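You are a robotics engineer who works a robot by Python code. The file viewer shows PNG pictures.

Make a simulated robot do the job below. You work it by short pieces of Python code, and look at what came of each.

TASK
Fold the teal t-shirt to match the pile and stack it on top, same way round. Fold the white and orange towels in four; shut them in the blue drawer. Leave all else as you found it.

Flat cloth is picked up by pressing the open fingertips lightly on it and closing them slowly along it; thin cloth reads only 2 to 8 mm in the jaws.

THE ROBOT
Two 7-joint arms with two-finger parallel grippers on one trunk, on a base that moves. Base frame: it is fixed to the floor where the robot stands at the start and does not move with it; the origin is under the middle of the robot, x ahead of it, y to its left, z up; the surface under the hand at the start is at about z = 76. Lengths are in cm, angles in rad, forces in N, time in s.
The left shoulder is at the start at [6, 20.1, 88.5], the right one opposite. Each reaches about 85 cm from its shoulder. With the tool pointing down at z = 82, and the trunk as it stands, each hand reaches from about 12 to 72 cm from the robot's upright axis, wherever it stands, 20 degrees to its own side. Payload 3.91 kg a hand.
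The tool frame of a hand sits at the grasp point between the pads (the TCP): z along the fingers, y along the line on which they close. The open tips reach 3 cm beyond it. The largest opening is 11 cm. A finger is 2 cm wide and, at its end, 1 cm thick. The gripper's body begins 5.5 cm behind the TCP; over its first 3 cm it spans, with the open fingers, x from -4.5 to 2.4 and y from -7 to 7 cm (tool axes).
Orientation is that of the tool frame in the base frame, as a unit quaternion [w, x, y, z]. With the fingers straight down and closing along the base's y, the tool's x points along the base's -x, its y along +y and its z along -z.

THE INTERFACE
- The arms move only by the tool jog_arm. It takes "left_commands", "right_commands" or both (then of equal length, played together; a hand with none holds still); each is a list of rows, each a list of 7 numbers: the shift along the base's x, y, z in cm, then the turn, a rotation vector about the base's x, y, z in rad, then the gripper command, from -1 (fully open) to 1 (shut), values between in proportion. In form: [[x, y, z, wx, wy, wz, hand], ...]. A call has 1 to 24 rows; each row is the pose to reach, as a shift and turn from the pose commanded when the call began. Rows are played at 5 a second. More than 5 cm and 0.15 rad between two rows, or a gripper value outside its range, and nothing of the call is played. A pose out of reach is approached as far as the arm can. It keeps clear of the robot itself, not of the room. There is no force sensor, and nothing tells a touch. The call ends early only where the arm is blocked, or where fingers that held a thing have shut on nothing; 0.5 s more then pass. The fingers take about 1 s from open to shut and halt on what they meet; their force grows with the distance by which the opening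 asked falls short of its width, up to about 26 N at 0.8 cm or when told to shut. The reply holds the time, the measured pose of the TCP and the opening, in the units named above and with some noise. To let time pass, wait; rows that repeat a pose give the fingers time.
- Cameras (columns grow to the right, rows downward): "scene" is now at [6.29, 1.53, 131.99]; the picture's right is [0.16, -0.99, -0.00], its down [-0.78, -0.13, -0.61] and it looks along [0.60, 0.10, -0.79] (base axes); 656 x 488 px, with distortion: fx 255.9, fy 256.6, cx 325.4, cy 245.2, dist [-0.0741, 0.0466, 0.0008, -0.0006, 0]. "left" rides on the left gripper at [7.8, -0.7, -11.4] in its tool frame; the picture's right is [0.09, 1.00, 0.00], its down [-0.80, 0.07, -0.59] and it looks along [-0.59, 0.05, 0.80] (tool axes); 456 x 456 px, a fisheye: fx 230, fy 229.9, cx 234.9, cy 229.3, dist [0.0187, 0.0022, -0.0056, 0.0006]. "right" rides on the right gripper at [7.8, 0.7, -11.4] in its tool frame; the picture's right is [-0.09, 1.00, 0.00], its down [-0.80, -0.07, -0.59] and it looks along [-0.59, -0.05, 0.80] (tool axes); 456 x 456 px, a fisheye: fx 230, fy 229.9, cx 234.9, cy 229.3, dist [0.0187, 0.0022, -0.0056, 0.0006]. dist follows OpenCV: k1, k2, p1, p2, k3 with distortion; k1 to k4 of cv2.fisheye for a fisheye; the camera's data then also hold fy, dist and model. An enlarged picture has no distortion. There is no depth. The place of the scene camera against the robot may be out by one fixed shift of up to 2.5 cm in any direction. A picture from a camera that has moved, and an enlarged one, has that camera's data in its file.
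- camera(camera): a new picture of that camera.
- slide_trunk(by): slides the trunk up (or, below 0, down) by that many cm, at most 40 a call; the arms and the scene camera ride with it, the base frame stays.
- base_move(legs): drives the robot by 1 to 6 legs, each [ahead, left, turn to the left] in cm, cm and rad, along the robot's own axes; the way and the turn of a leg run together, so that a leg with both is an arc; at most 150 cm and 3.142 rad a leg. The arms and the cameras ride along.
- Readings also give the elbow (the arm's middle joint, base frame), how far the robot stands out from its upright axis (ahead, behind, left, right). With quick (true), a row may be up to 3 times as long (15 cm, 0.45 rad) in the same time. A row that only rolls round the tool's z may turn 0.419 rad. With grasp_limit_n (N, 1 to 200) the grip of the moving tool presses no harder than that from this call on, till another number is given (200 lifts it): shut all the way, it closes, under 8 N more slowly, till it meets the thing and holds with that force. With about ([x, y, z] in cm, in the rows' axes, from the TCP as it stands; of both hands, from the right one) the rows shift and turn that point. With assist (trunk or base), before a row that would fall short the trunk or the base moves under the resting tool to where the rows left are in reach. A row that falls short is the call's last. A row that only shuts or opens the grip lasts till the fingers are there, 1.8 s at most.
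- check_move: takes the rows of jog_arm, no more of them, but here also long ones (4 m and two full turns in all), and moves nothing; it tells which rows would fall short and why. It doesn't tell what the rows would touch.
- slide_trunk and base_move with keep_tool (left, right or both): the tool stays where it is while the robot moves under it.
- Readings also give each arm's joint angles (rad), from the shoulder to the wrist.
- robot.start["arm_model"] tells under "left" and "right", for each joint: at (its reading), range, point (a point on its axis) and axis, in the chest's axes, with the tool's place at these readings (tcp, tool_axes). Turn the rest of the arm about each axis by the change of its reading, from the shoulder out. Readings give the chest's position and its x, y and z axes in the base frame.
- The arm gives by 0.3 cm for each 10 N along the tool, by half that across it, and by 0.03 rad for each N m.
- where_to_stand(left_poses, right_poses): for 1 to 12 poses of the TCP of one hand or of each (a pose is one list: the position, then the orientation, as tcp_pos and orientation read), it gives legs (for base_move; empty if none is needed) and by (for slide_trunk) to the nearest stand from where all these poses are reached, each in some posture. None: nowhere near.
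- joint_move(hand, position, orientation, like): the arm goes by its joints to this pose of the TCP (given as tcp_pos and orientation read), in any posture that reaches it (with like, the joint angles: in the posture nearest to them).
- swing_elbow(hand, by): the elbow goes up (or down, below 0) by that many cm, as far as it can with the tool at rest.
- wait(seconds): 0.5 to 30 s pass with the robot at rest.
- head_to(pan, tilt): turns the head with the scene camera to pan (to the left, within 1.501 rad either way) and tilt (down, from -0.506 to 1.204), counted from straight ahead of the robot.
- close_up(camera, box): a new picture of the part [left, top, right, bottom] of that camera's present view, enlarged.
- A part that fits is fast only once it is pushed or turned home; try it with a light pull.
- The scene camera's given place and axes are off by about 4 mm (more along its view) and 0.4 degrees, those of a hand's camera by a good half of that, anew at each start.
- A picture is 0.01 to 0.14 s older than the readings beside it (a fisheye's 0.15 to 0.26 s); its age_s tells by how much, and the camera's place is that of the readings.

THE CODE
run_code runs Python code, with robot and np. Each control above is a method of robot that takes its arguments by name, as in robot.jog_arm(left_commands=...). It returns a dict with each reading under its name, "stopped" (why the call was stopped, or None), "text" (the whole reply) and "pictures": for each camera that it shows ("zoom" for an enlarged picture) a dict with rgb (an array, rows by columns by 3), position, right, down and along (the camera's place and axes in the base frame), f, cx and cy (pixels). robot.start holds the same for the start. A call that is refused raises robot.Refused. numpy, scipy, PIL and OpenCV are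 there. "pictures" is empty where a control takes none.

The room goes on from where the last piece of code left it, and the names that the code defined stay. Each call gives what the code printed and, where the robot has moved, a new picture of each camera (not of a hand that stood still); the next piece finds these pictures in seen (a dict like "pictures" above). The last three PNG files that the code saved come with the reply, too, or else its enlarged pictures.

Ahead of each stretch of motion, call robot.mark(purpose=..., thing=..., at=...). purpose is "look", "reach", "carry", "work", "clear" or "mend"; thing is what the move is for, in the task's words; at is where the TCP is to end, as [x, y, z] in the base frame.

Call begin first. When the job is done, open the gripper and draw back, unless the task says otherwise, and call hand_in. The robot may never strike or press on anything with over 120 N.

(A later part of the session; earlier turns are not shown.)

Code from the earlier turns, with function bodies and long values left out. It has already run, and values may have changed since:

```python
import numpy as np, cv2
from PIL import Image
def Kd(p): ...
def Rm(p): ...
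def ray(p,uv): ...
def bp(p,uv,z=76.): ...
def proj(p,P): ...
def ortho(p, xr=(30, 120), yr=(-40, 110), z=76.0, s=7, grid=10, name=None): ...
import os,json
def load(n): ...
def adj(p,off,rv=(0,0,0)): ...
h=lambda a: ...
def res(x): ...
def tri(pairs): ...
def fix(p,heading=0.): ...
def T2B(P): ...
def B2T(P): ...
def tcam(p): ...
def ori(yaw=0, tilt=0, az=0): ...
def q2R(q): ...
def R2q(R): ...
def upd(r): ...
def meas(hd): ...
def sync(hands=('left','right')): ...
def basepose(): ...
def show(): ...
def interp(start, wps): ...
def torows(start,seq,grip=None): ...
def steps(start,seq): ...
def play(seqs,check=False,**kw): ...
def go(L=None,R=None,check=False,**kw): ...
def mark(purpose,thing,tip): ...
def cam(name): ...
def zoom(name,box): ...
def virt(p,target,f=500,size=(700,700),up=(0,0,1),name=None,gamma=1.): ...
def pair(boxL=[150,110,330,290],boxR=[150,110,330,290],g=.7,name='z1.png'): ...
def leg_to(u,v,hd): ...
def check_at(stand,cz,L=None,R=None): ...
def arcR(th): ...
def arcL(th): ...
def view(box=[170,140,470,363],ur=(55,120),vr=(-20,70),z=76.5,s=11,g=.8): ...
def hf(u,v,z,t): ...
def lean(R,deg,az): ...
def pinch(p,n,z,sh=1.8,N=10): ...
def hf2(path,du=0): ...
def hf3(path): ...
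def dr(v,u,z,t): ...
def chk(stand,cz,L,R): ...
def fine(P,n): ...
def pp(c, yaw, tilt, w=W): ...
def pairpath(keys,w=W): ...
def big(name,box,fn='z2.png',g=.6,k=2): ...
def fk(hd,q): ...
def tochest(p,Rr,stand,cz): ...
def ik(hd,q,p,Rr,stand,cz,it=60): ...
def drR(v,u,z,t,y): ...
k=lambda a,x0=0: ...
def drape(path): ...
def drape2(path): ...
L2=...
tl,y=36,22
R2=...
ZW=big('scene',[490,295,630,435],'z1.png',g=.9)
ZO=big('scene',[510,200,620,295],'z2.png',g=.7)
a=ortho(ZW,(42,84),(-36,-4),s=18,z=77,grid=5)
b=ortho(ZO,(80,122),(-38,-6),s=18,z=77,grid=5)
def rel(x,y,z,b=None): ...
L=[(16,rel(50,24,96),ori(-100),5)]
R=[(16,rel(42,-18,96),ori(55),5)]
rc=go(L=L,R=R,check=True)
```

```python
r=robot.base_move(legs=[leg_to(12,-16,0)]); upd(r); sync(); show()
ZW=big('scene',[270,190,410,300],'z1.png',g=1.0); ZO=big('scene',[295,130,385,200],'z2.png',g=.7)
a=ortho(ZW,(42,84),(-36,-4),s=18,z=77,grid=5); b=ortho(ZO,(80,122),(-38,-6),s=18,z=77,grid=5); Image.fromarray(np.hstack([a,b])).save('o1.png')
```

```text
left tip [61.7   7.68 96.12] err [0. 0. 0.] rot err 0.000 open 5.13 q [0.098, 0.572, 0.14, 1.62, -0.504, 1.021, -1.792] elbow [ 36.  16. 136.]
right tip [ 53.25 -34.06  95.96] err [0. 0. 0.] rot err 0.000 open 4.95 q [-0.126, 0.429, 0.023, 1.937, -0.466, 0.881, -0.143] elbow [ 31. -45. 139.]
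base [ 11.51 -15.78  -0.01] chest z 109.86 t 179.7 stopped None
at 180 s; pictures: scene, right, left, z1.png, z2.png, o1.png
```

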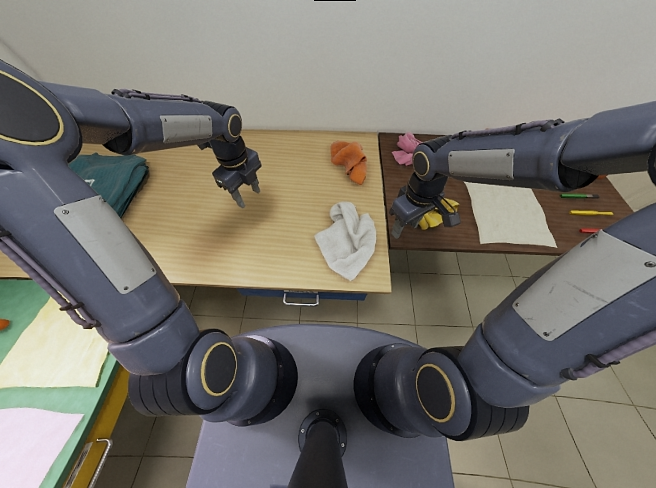

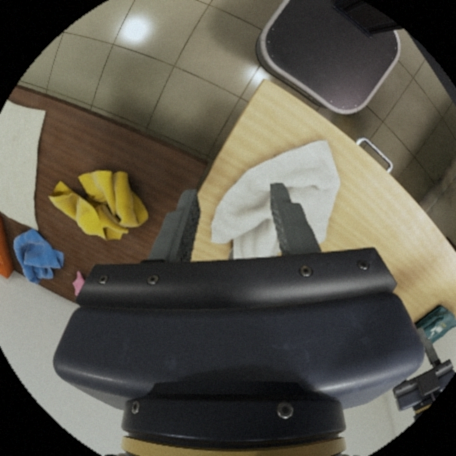

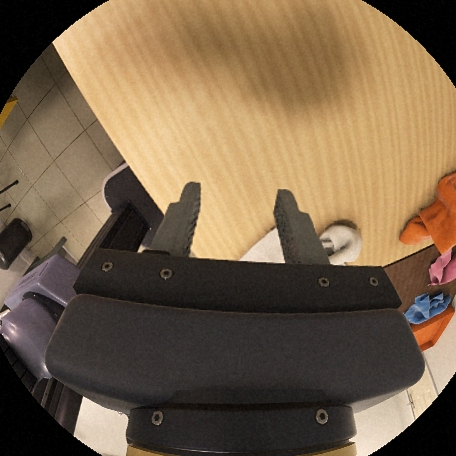

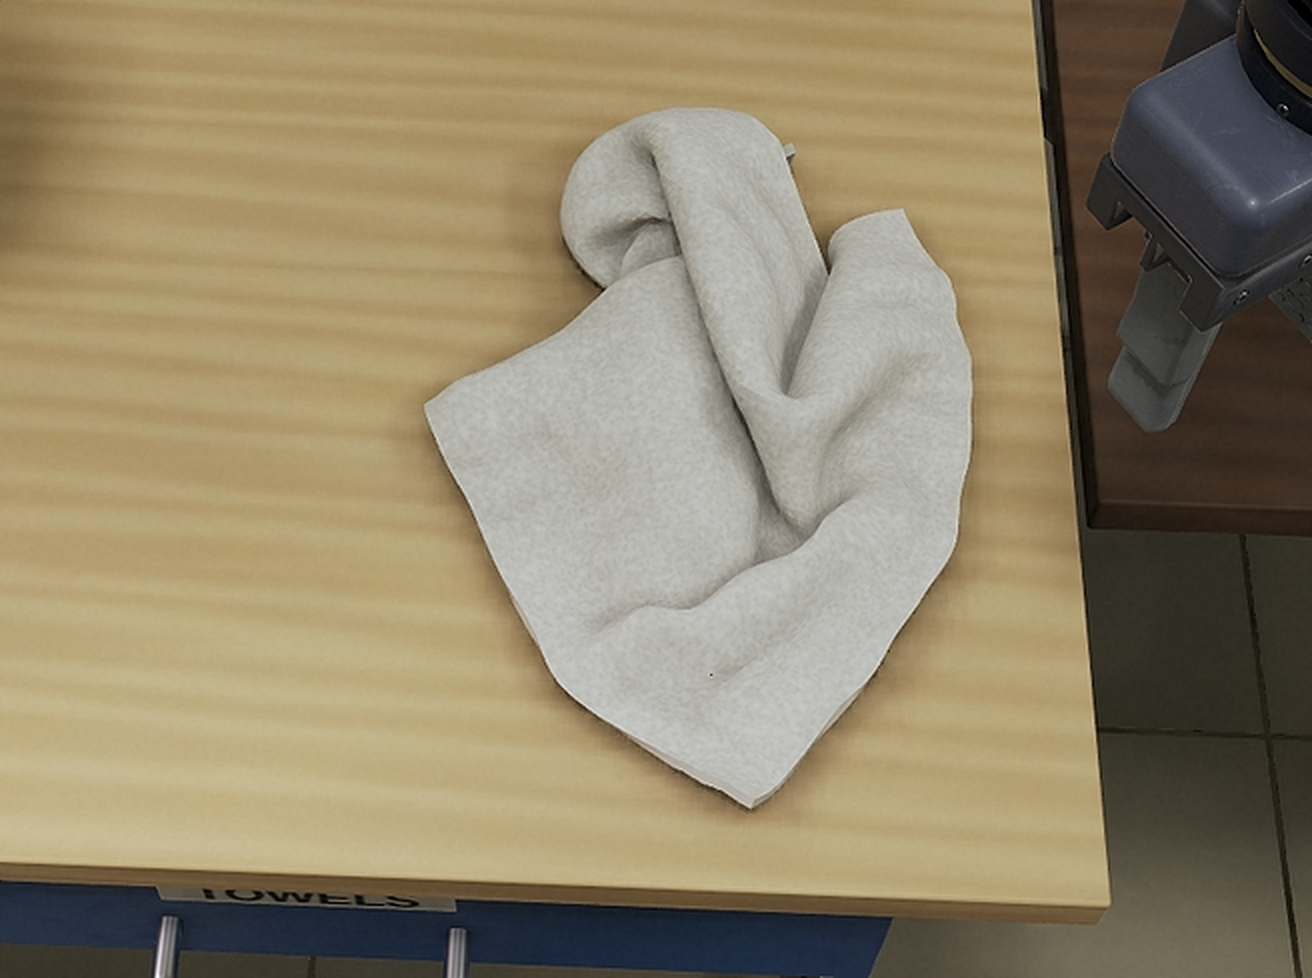

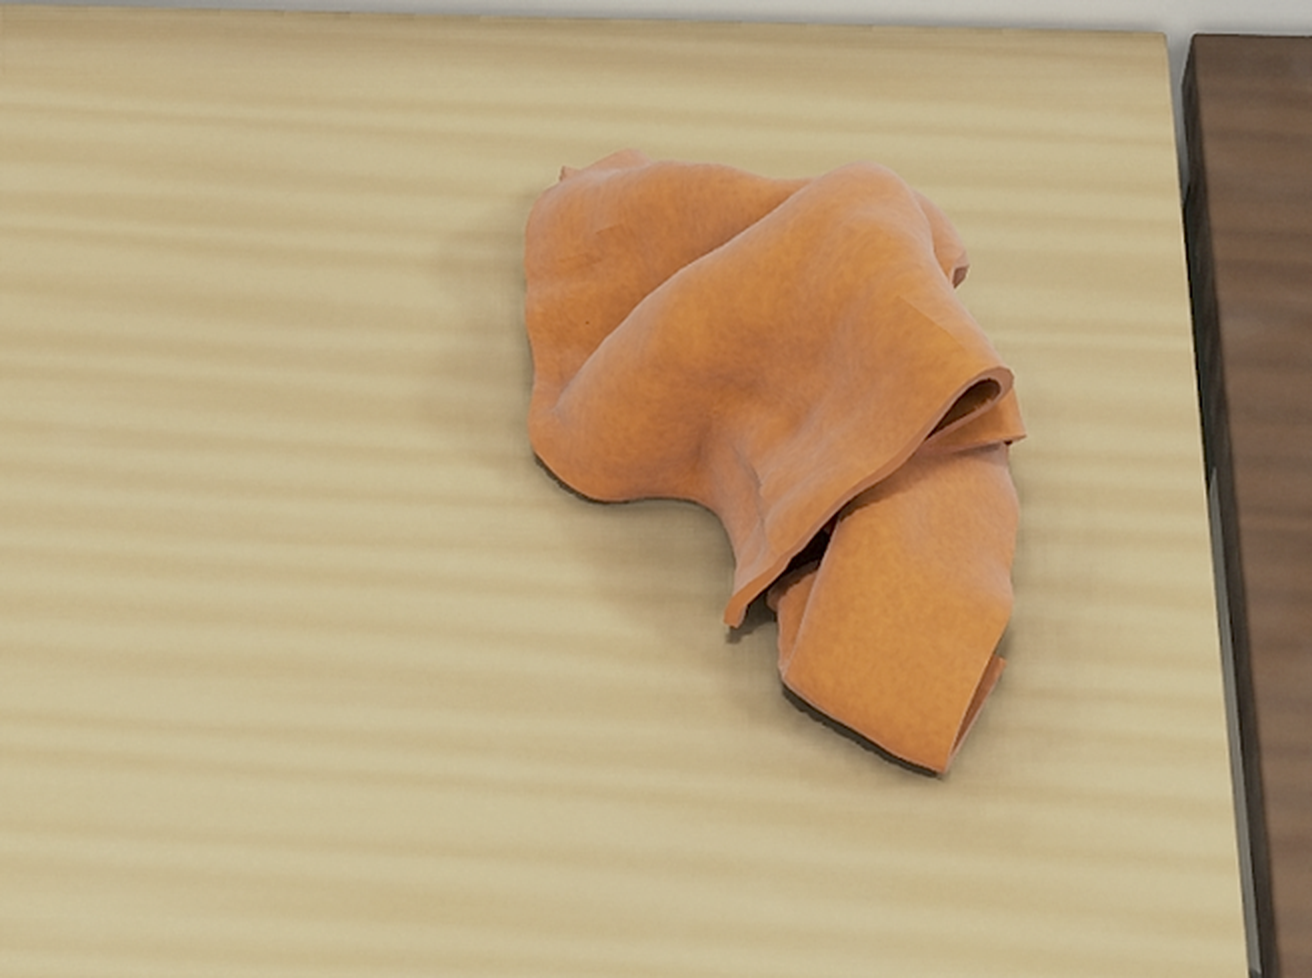

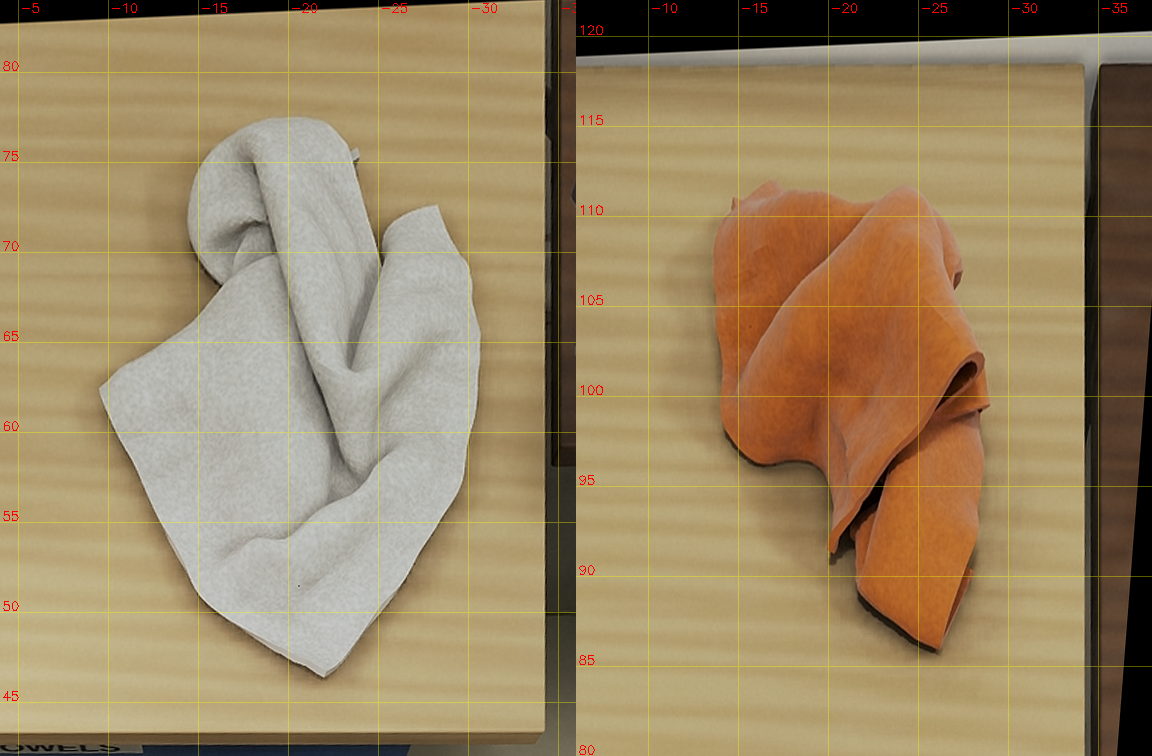

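```python
ZR=big('right',[205,125,355,275],'z1.png',g=1.2)
ZW2=big('scene',[305,225,365,285],'z2.png',g=1.2)
fs=sorted(f for f in os.listdir('pics') if f.endswith('_left.png') or f.endswith('_right.png'))
best=[]
for f in fs:
    p=tcam(load(f[:-4])); uv=proj(p,[[55,-14,76.5]])[0]; d=np.linalg.norm(p['position']-[55,-14,76.5])
    if 10<uv[0]<446 and 10<uv[1]<446 and d<36 and np.hypot(uv[0]-230,uv[1]-230)<235: best.append((f,uv.round(0),p['position'].round(0)))
for b in best: print(b)
```

```text
('000_right.png', array([356., 203.]), array([ 40., -24.,  98.]))
('001_right.png', array([356., 203.]), array([ 40., -24.,  98.]))
('006_right.png', array([356., 203.]), array([ 40., -24.,  98.]))
('013_right.png', array([356., 203.]), array([ 40., -24.,  98.]))
('020_right.png', array([169., 263.]), array([ 41.,   8., 100.]))
('022_right.png', array([169., 263.]), array([ 41.,   8., 100.]))
('028_right.png', array([154., 323.]), array([41., 10., 91.]))
('030_right.png', array([153., 324.]), array([41., 10., 91.]))
('034_right.png', array([153., 324.]), array([41., 10., 91.]))
('038_right.png', array([153., 324.]), array([41., 10., 91.]))
('121_left.png', array([ 86., 357.]), array([68., -3., 97.]))
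('124_left.png', array([ 86., 357.]), array([68., -3., 97.]))
('127_left.png', array([ 70., 316.]), array([68., -9., 95.]))
('131_left.png', array([ 70., 316.]), array([68., -9., 95.]))
at 180 s; pictures: z1.png, z2.png
```

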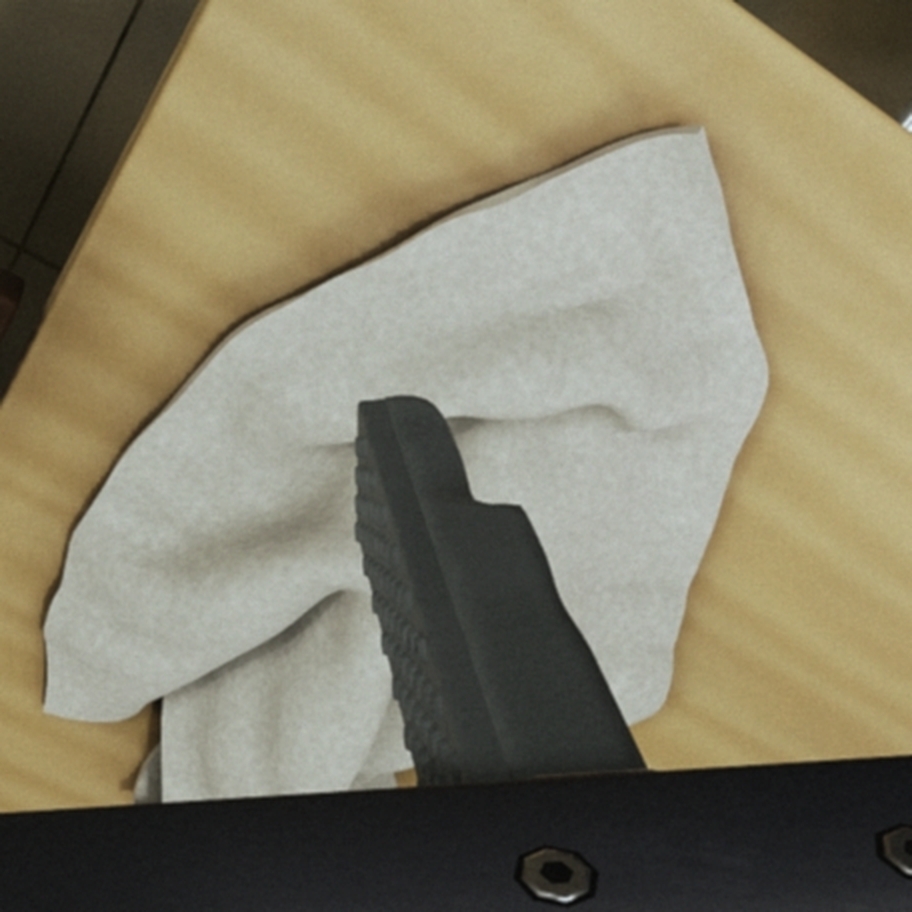

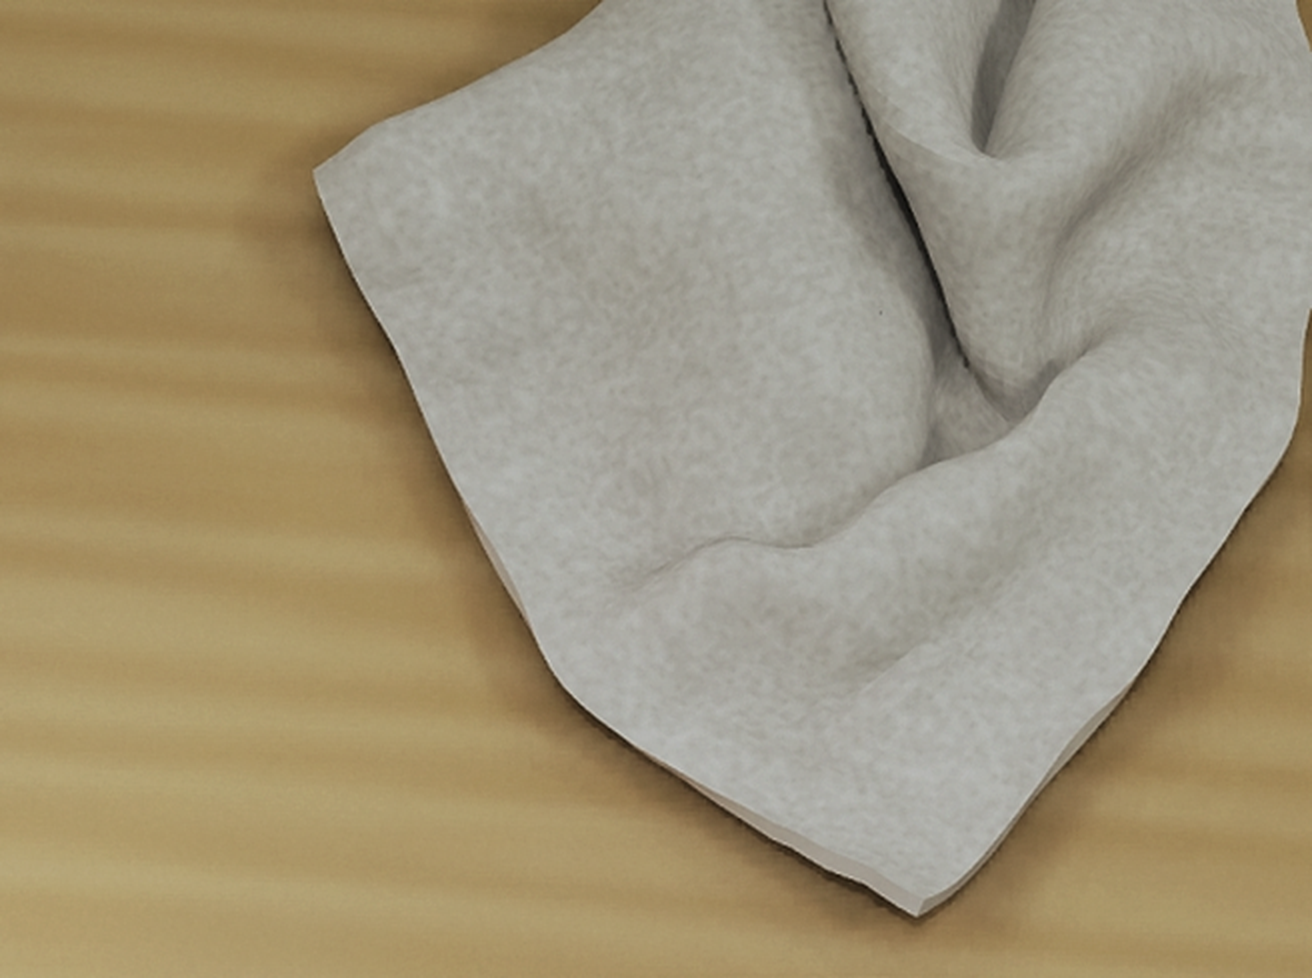

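```python
mark('reach','white towel',[69.6,-28,76])
L=[(16,[49.6,-22.5,85],ori(-36),4.6)]; R=[(7,[64,-33,93],ori(38),4.6),(16,[69.6,-28.2,85],ori(15),4.6)]
rc=go(L=L,R=R,check=True)
if 'every row' in rc['text']:
    r=go(L=L,R=R); show()
    CL=cam('left'); CR=cam('right')
    a=ortho(CL,(40,62),(-34,-12),s=28,z=76.4,grid=2); b=ortho(CR,(58,80),(-38,-16),s=28,z=76.6,grid=2); Image.fromarray(np.hstack([a,b])).save('o1.png')
    pair([140,70,340,270],[140,70,340,270],g=1.1)
```

```text
left rows 16 max step 2.15 0.092
right rows 16 max step 1.92 0.045
every row is in reach
left tip [ 49.56 -22.49  84.99] err [-0.04  0.01 -0.01] rot err 0.005 open 4.53 q [-0.794, 1.004, -0.173, 1.756, -0.215, 0.625, 0.253] elbow [ 38.  -8. 134.]
right tip [ 69.63 -28.28  84.99] err [ 0.03 -0.08 -0.01] rot err 0.004 open 4.65 q [-0.169, 1.04, -0.061, 1.271, -0.377, 0.911, 0.112] elbow [ 46. -37. 128.]
base [ 11.5  -15.78  -0.01] chest z 109.86 t 184.0 stopped None
at 184 s; pictures: scene, right, left, o1.png, z1.png
```

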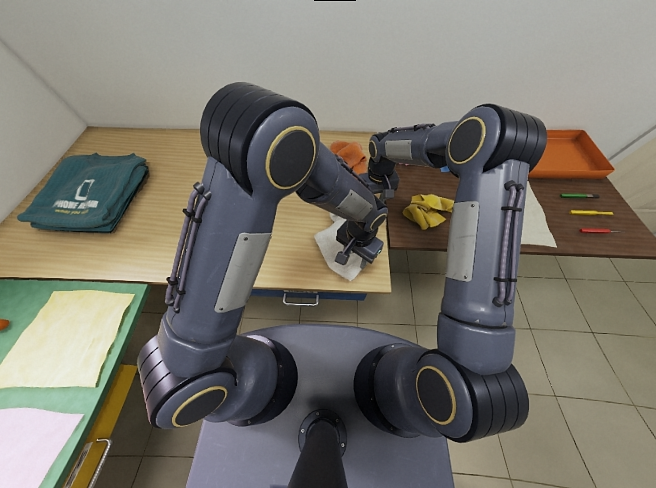

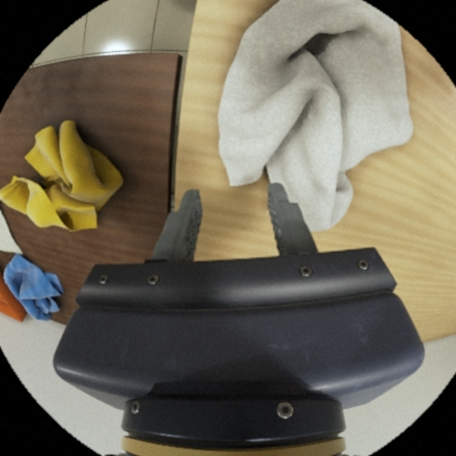

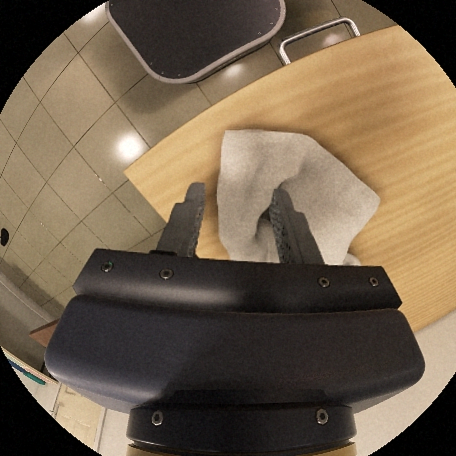

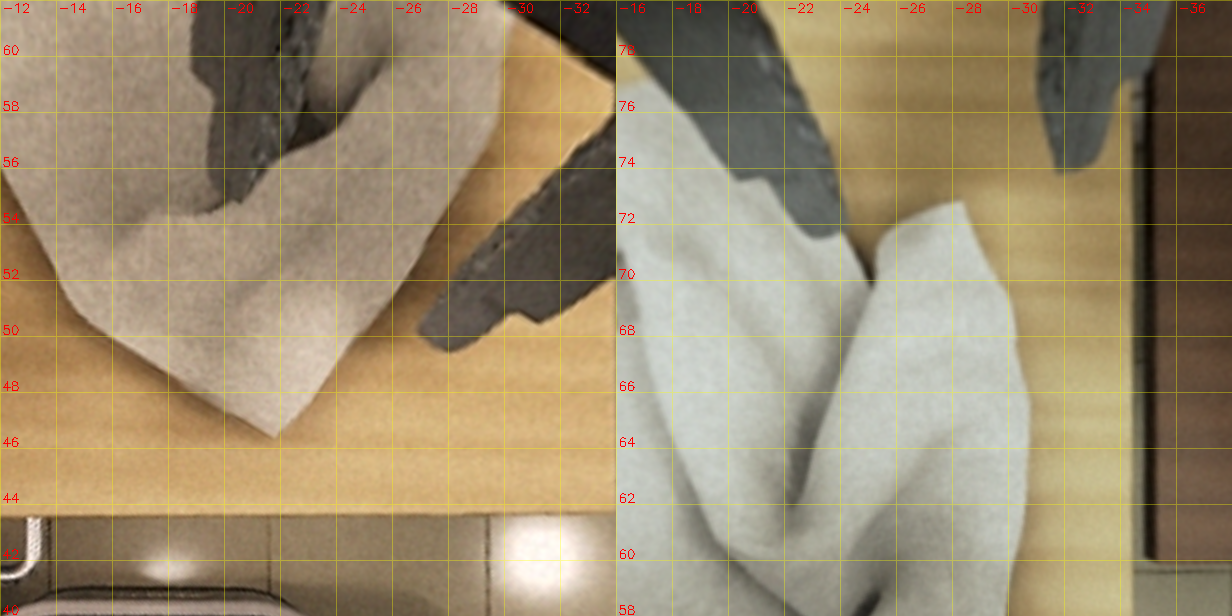

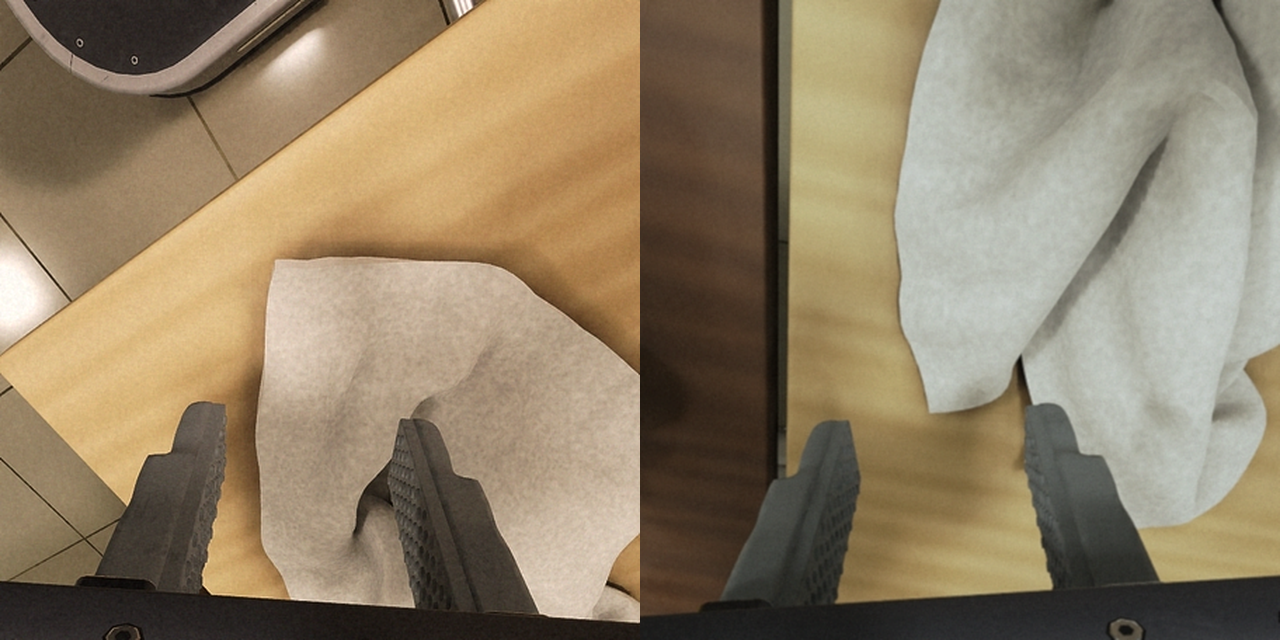

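```python
print('W3',tri([(ZW,h([905,210])),(CR,[229,186])]),'W2',tri([(ZW,h([752,800])),(CL,[225,130])]))
pL=np.array([49.25,-22.3]); nL=np.array([.61,.79]); pR=np.array([69.9,-28.35]); nR=np.array([-.34,.94])
L=[(5,[*pL,78],lean(ori(-37.5),2.5,52),4.0),(8,[*pL,76.0],None,None)]
R=[(5,[*pR,78.5],lean(ori(20),2.5,110),3.7),(8,[*pR,76.0],None,None)]
r=go(L=L,R=R); show(); pair(g=1.1)
```

```text
W3 (array([ 72.88, -28.44,  76.6 ]), [0.03, 0.03]) W2 (array([ 46.19, -21.74,  78.11]), [0.2, 0.2])
left tip [ 49.27 -22.2   76.21] err [0.02 0.1  0.21] rot err 0.006 open 3.84 q [-0.801, 1.237, -0.22, 1.717, -0.248, 0.438, 0.293] elbow [ 40. -13. 128.]
right tip [ 69.92 -28.32  76.5 ] err [0.02 0.03 0.5 ] rot err 0.008 open 3.87 q [-0.072, 1.222, -0.028, 1.183, -0.384, 0.808, -0.014] elbow [ 49. -38. 122.]
base [ 11.5  -15.78  -0.01] chest z 109.89 t 186.1 stopped None
at 186 s; pictures: scene, right, left, z1.png
```

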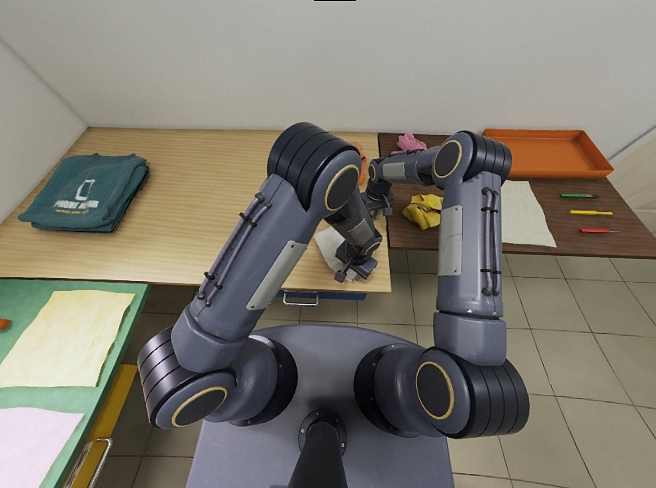

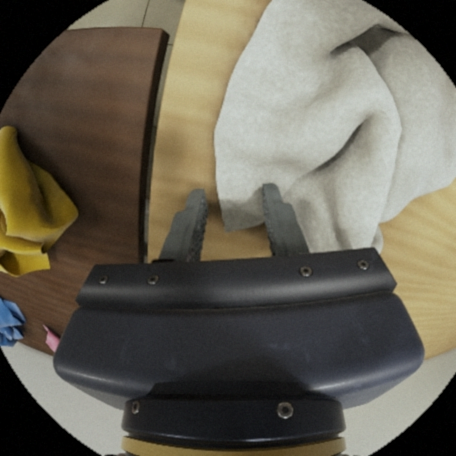

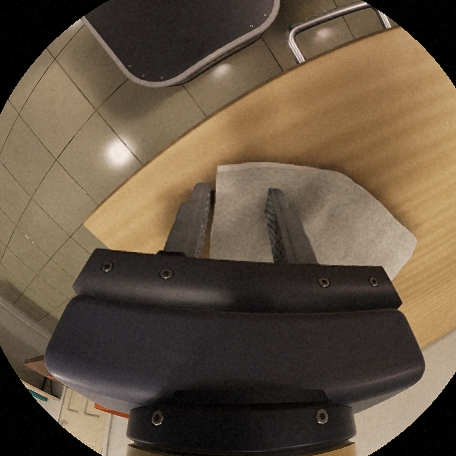

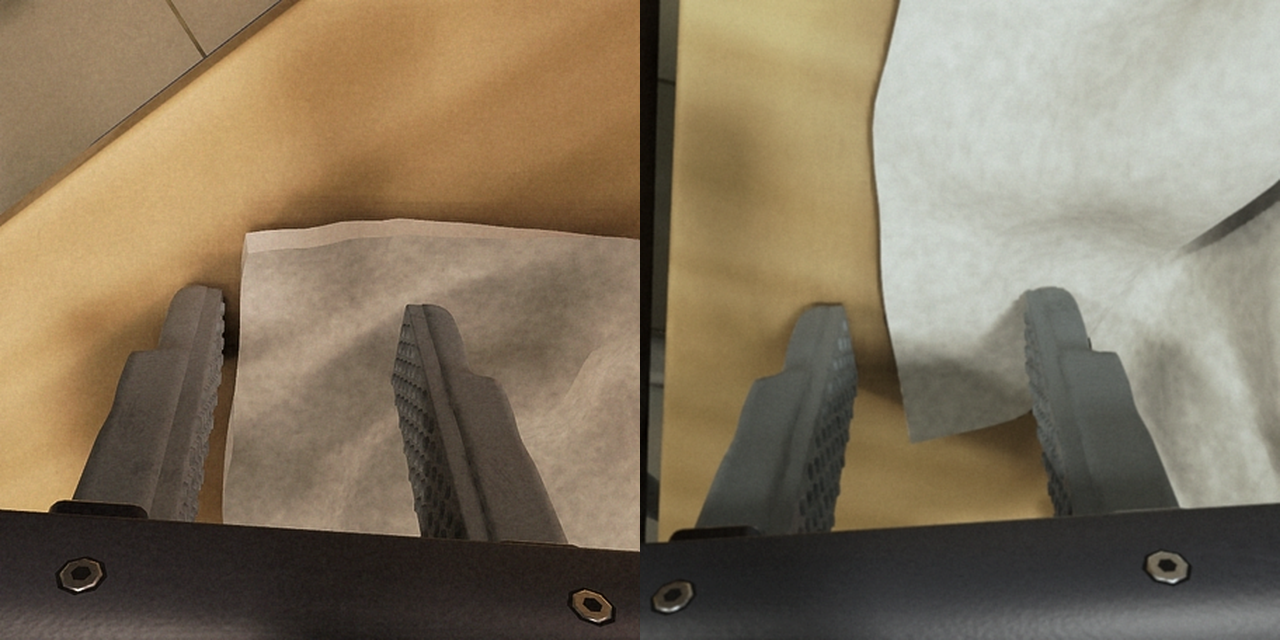

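```python
mark('work','white towel',[69.4,-27,76.3])
r=go(L=pinch(pL,nL,76.0,1.5,8),R=pinch(pR,nR,76.25,1.6,8)); show(); pair(g=1.1)
```

```text
left tip [ 50.14 -21.21  76.28] err [-0.02 -0.09  0.28] rot err 0.007 open 0.66 q [-0.771, 1.223, -0.225, 1.726, -0.258, 0.429, 0.269] elbow [ 40. -13. 128.]
right tip [ 69.45 -26.95  76.62] err [ 0.1  -0.1   0.37] rot err 0.006 open 0.66 q [-0.106, 1.218, -0.037, 1.21, -0.387, 0.791, 0.023] elbow [ 49. -37. 122.]
base [ 11.5  -15.78  -0.01] chest z 109.86 t 188.8 stopped None
at 189 s; pictures: scene, right, left, z1.png
```

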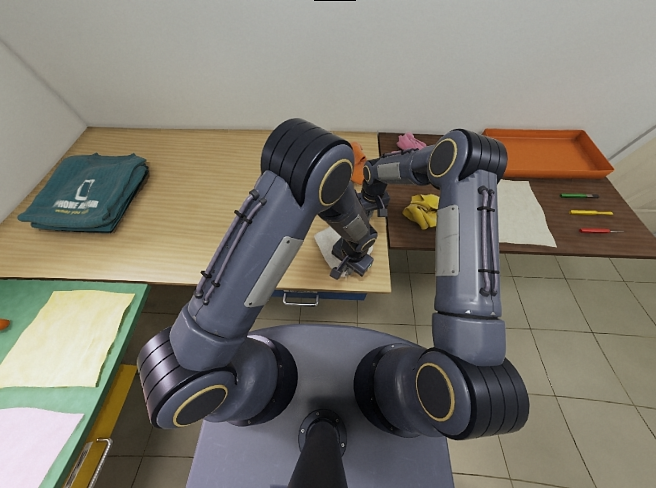

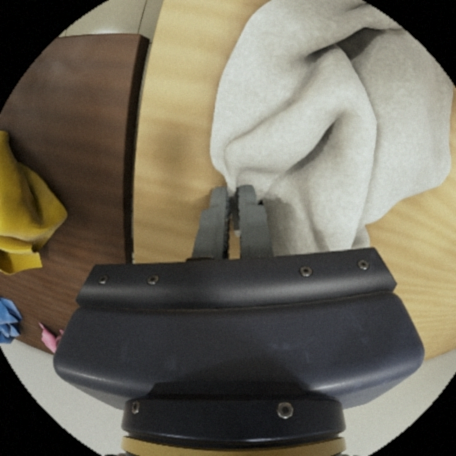

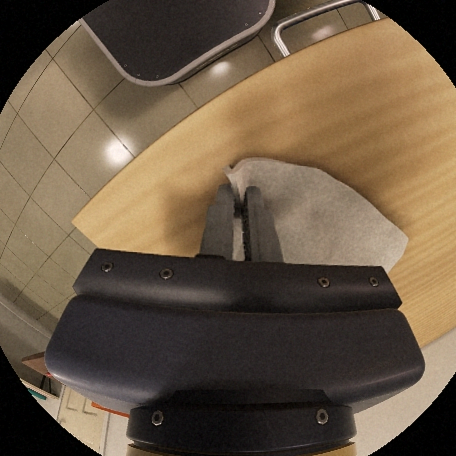

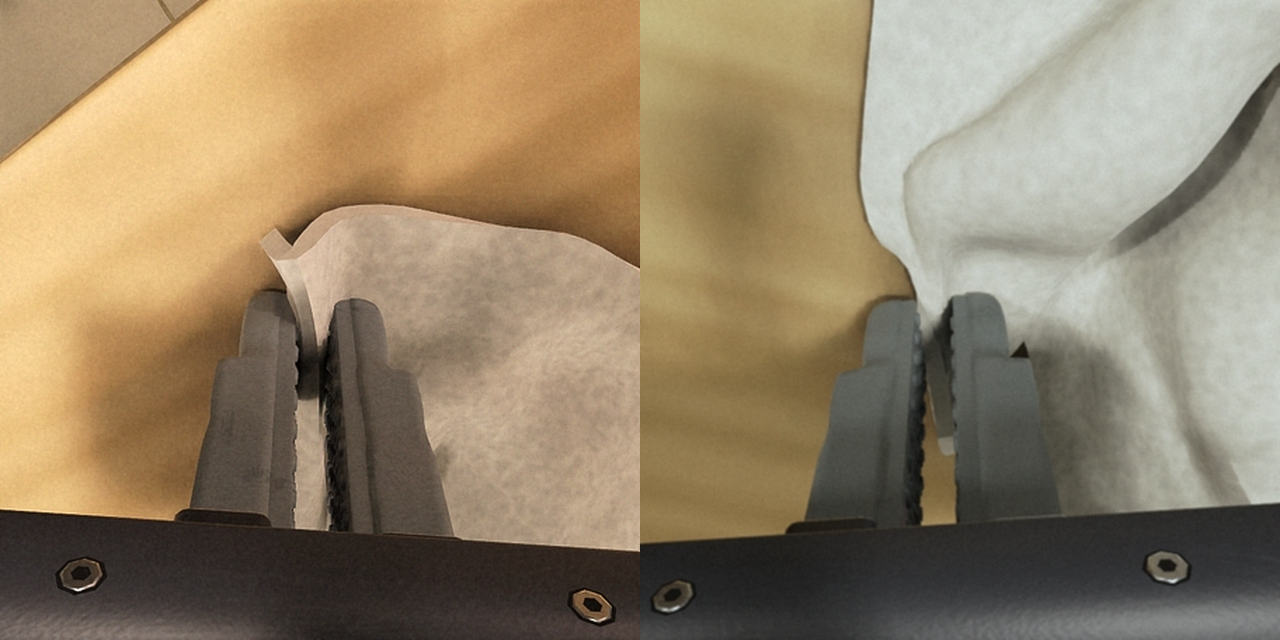

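```python
def pk(keys):
    L=[];R=[]
    for t,c,yaw,tilt,w in keys:
        l,r_=pp(c,yaw,tilt,w); L.append((t,l[0],l[1],0)); R.append((t,r_[0],r_[1],0))
    return L,R
L,R=pk([(9,[60.5,-21,92],-24,0,21.3),(14,[62,-18,100],-46,0,22.3),(19,[63,-15.5,104],-70,0,22.8),(24,[63,-14,105],-90,0,23)])
rc=go(L=L,R=R,check=True)
if 'every row' in rc['text']:
    r=go(L=L,R=R); show(); ZW=big('scene',[240,150,420,320],'z2.png',g=1.0)
```

```text
left rows 24 max step 2.42 0.084
right rows 24 max step 1.88 0.085
every row is in reach
left tip [ 63.09  -2.35 104.97] err [ 0.09  0.15 -0.03] rot err 0.002 open 0.6 q [-0.293, 0.578, -0.03, 1.422, -0.34, 1.255, -1.171] elbow [ 35.   9. 138.]
right tip [ 62.99 -25.44 104.99] err [-0.01  0.06 -0.01] rot err 0.005 open 0.33 q [-0.656, 0.677, -0.497, 1.384, -0.037, 1.23, 1.822] elbow [ 34. -33. 139.]
base [ 11.5  -15.78  -0.01] chest z 109.86 t 194.1 stopped None
at 194 s; pictures: scene, right, left, z2.png
```

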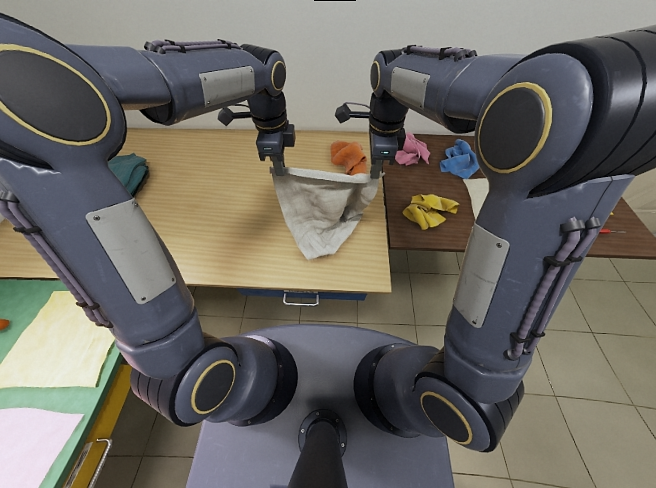

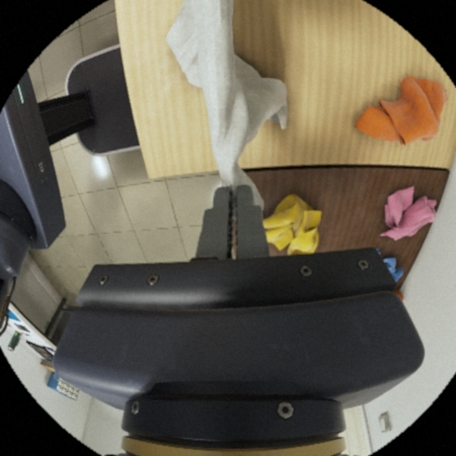

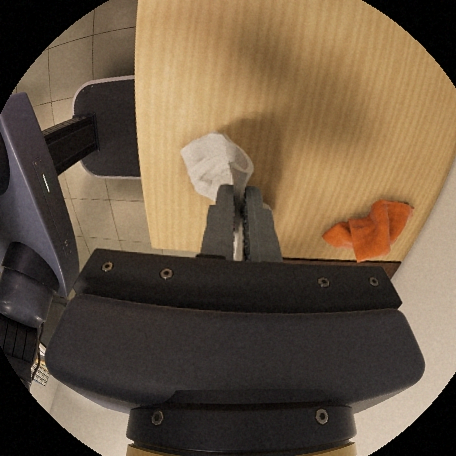

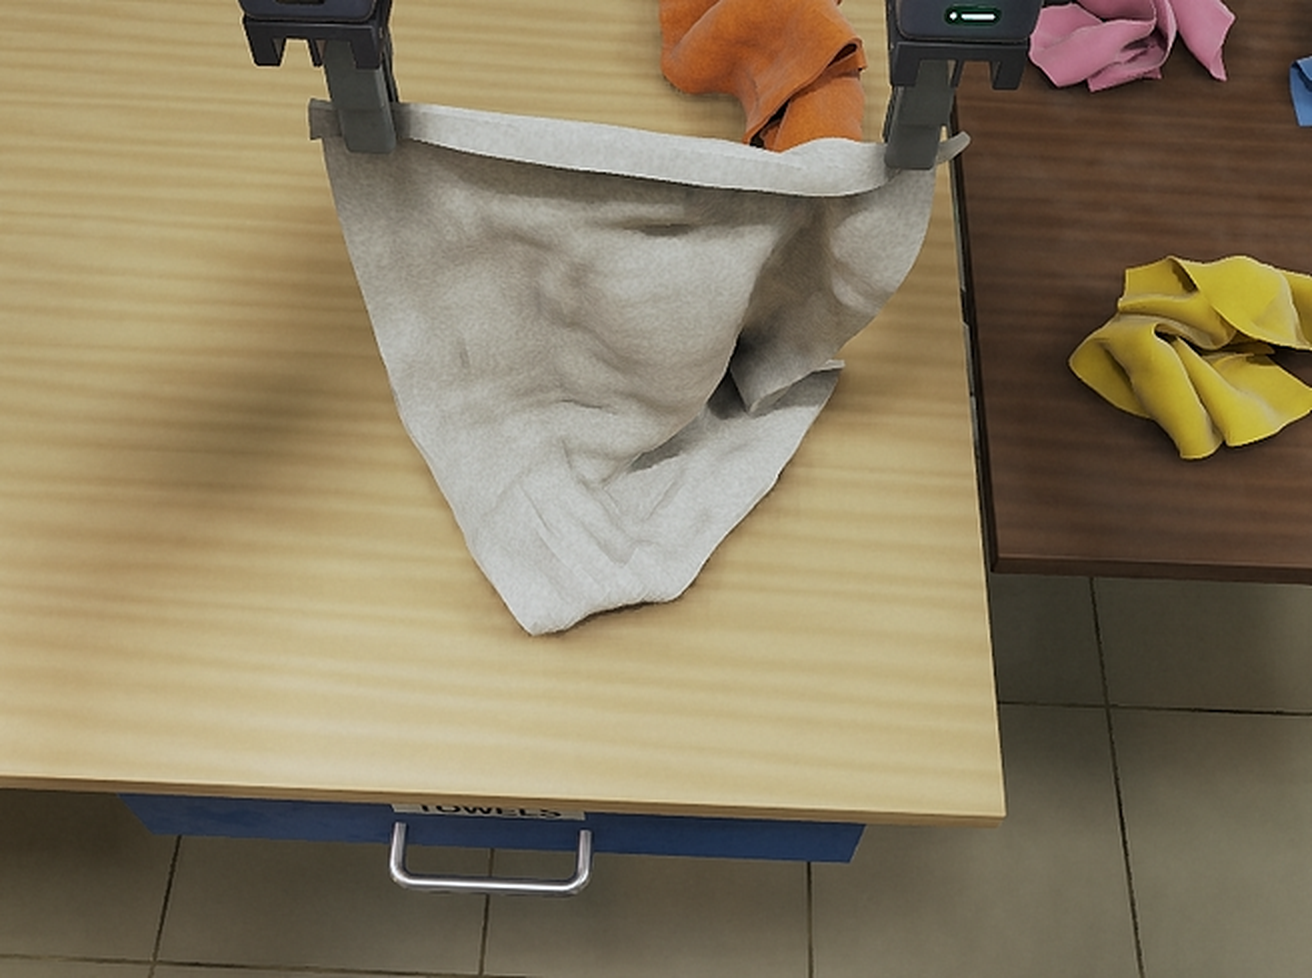

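```python
L,R=pk([(9,[63,-12,118],-90,12,23)])
rc=go(L=L,R=R,check=True)
if 'every row' in rc['text']:
    r=go(L=L,R=R); show(); ZW=big('scene',[220,100,430,300],'z2.png',g=1.0); pair([100,0,330,230],[110,0,340,230],g=1)
```

```text
left rows 9 max step 1.46 0.023
right rows 9 max step 1.46 0.023
every row is in reach
left tip [ 63.05  -0.44 118.01] err [0.05 0.06 0.01] rot err 0.006 open 0.6 q [-0.368, 0.36, -0.01, 1.337, -0.405, 1.374, -1.171] elbow [ 29.  11. 141.]
right tip [ 63.06 -23.48 117.98] err [ 0.06  0.02 -0.02] rot err 0.004 open 0.3 q [-0.84, 0.517, -0.532, 1.26, -0.145, 1.354, 1.929] elbow [ 29. -34. 142.]
base [ 11.5  -15.78  -0.01] chest z 109.86 t 197.8 stopped None
at 199 s; pictures: scene, right, left, z2.png, z1.png
```

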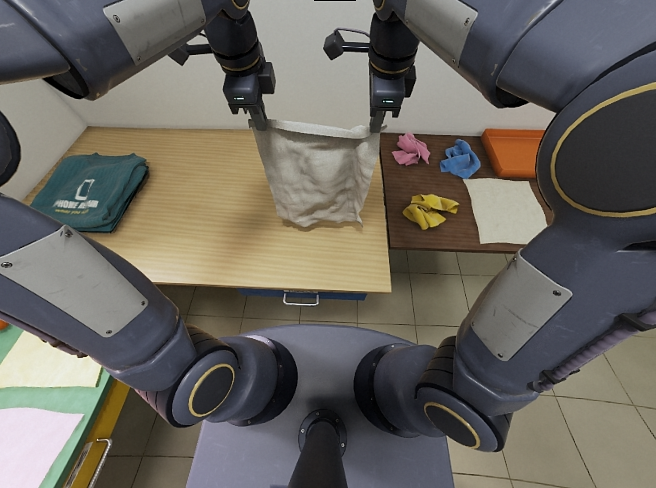

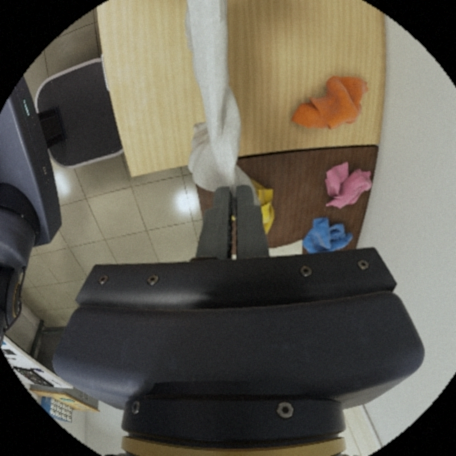

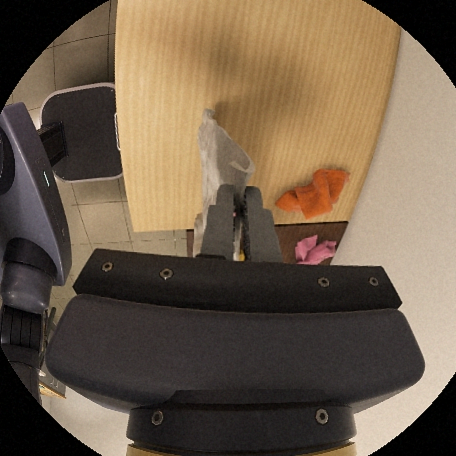

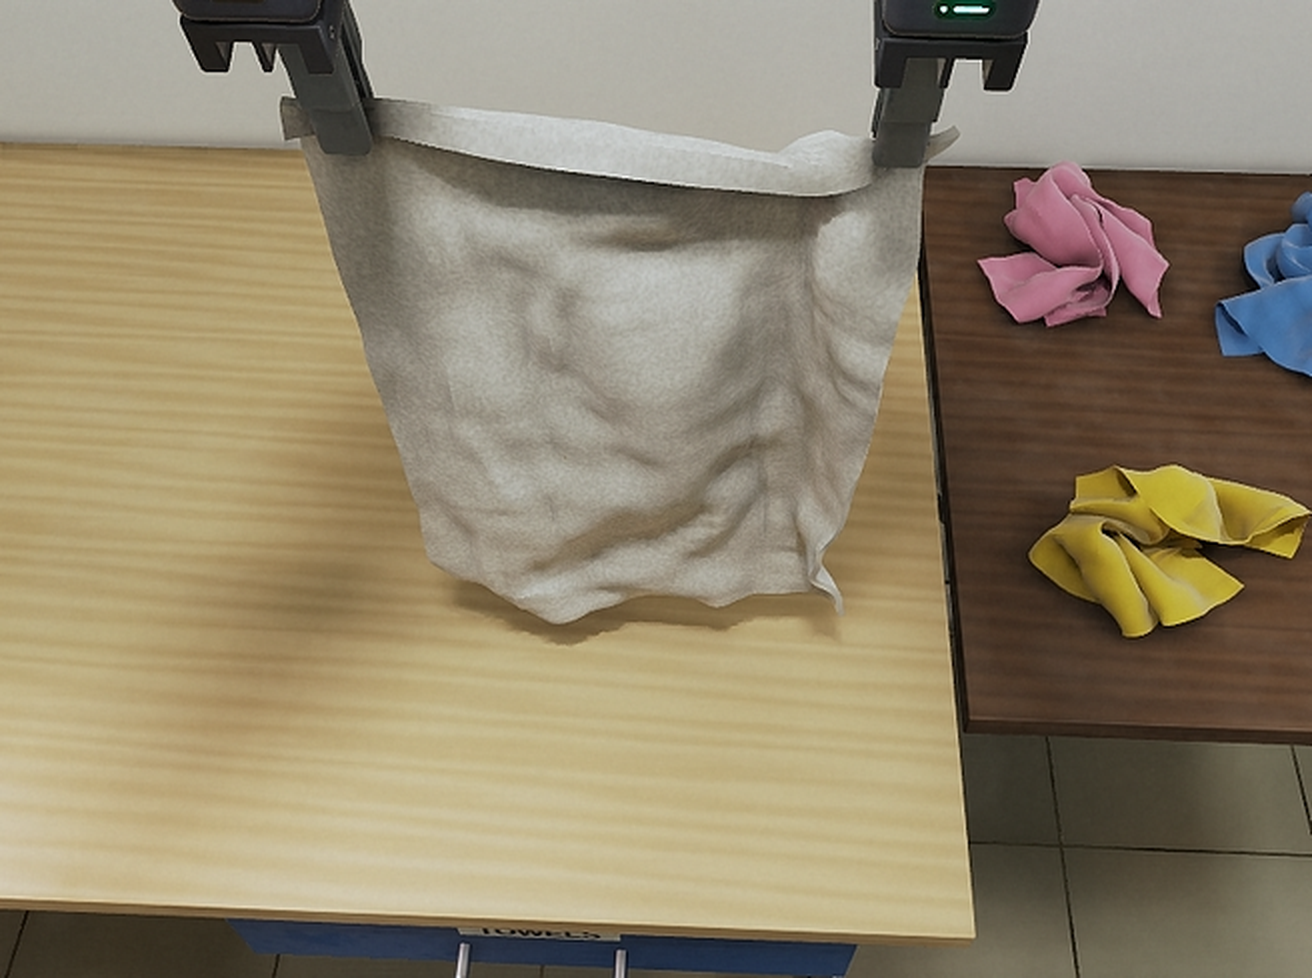

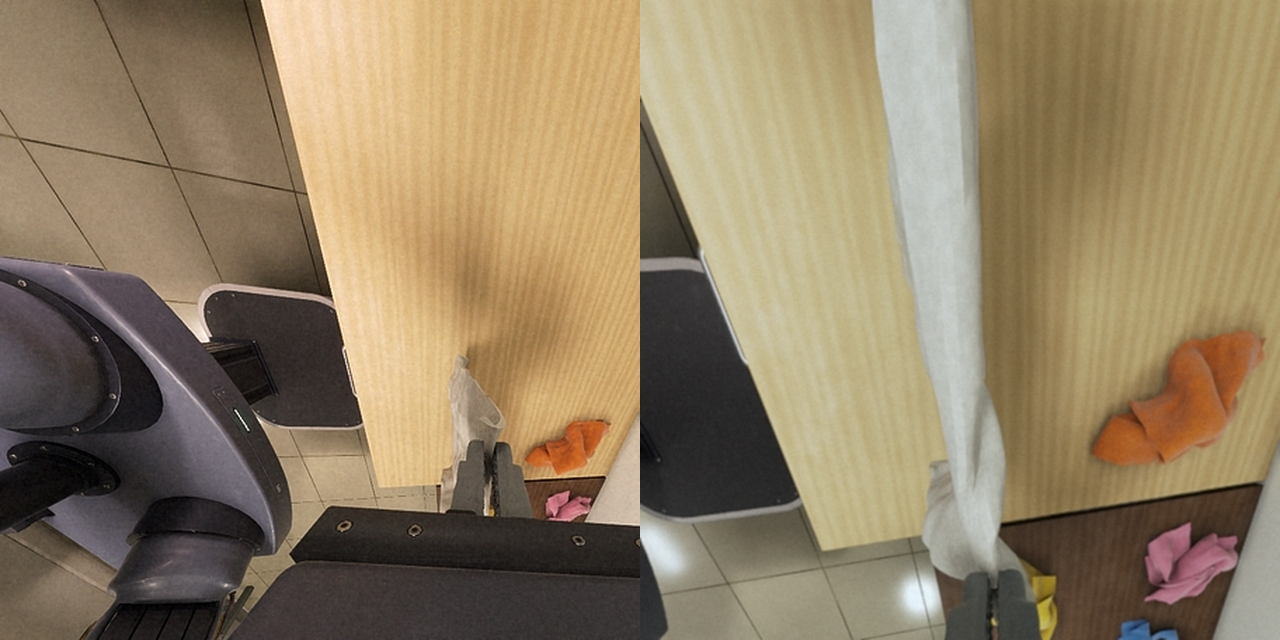

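```python
def vplane(p,u,vr,zr,s=16,name='o1.png'):
    H=int((zr[1]-zr[0])*s); Wd=int((vr[1]-vr[0])*s); rr,cc=np.mgrid[0:H,0:Wd]
    P=np.stack([np.full(rr.shape,u,float),vr[1]-cc/s,zr[1]-rr/s],-1).reshape(-1,3); uv=proj(p,P).reshape(H,Wd,2).astype(np.float32)
    im=cv2.remap(np.ascontiguousarray(p['rgb']),uv[...,0],uv[...,1],cv2.INTER_CUBIC); ov=im.copy()
    for z in range(int(np.ceil(zr[0]/5)*5),int(zr[1])+1,5): r_=int((zr[1]-z)*s); cv2.line(ov,(0,r_),(Wd,r_),(255,255,0),1); cv2.putText(im,str(z),(2,r_-2),0,.45,(255,0,0),1); cv2.putText(ov,str(z),(2,r_-2),0,.45,(255,0,0),1)
    for v in range(int(np.ceil(vr[0]/5)*5),int(vr[1])+1,5): c=int((vr[1]-v)*s); cv2.line(ov,(c,0),(c,H),(255,255,0),1); cv2.putText(im,str(v),(c+2,12),0,.45,(255,0,0),1); cv2.putText(ov,str(v),(c+2,12),0,.45,(255,0,0),1)
    Image.fromarray(cv2.addWeighted(ov,.35,im,.65,0)).save(name)
vplane(ZW,62.5,(-32,8),(76,124))
ZL=big('left',[170,90,270,190],'z1.png',g=1.1); ZR=big('right',[170,100,270,200],'z2.png',g=1.1)
```

```text
at 202 s; pictures: o1.png, z1.png, z2.png
```

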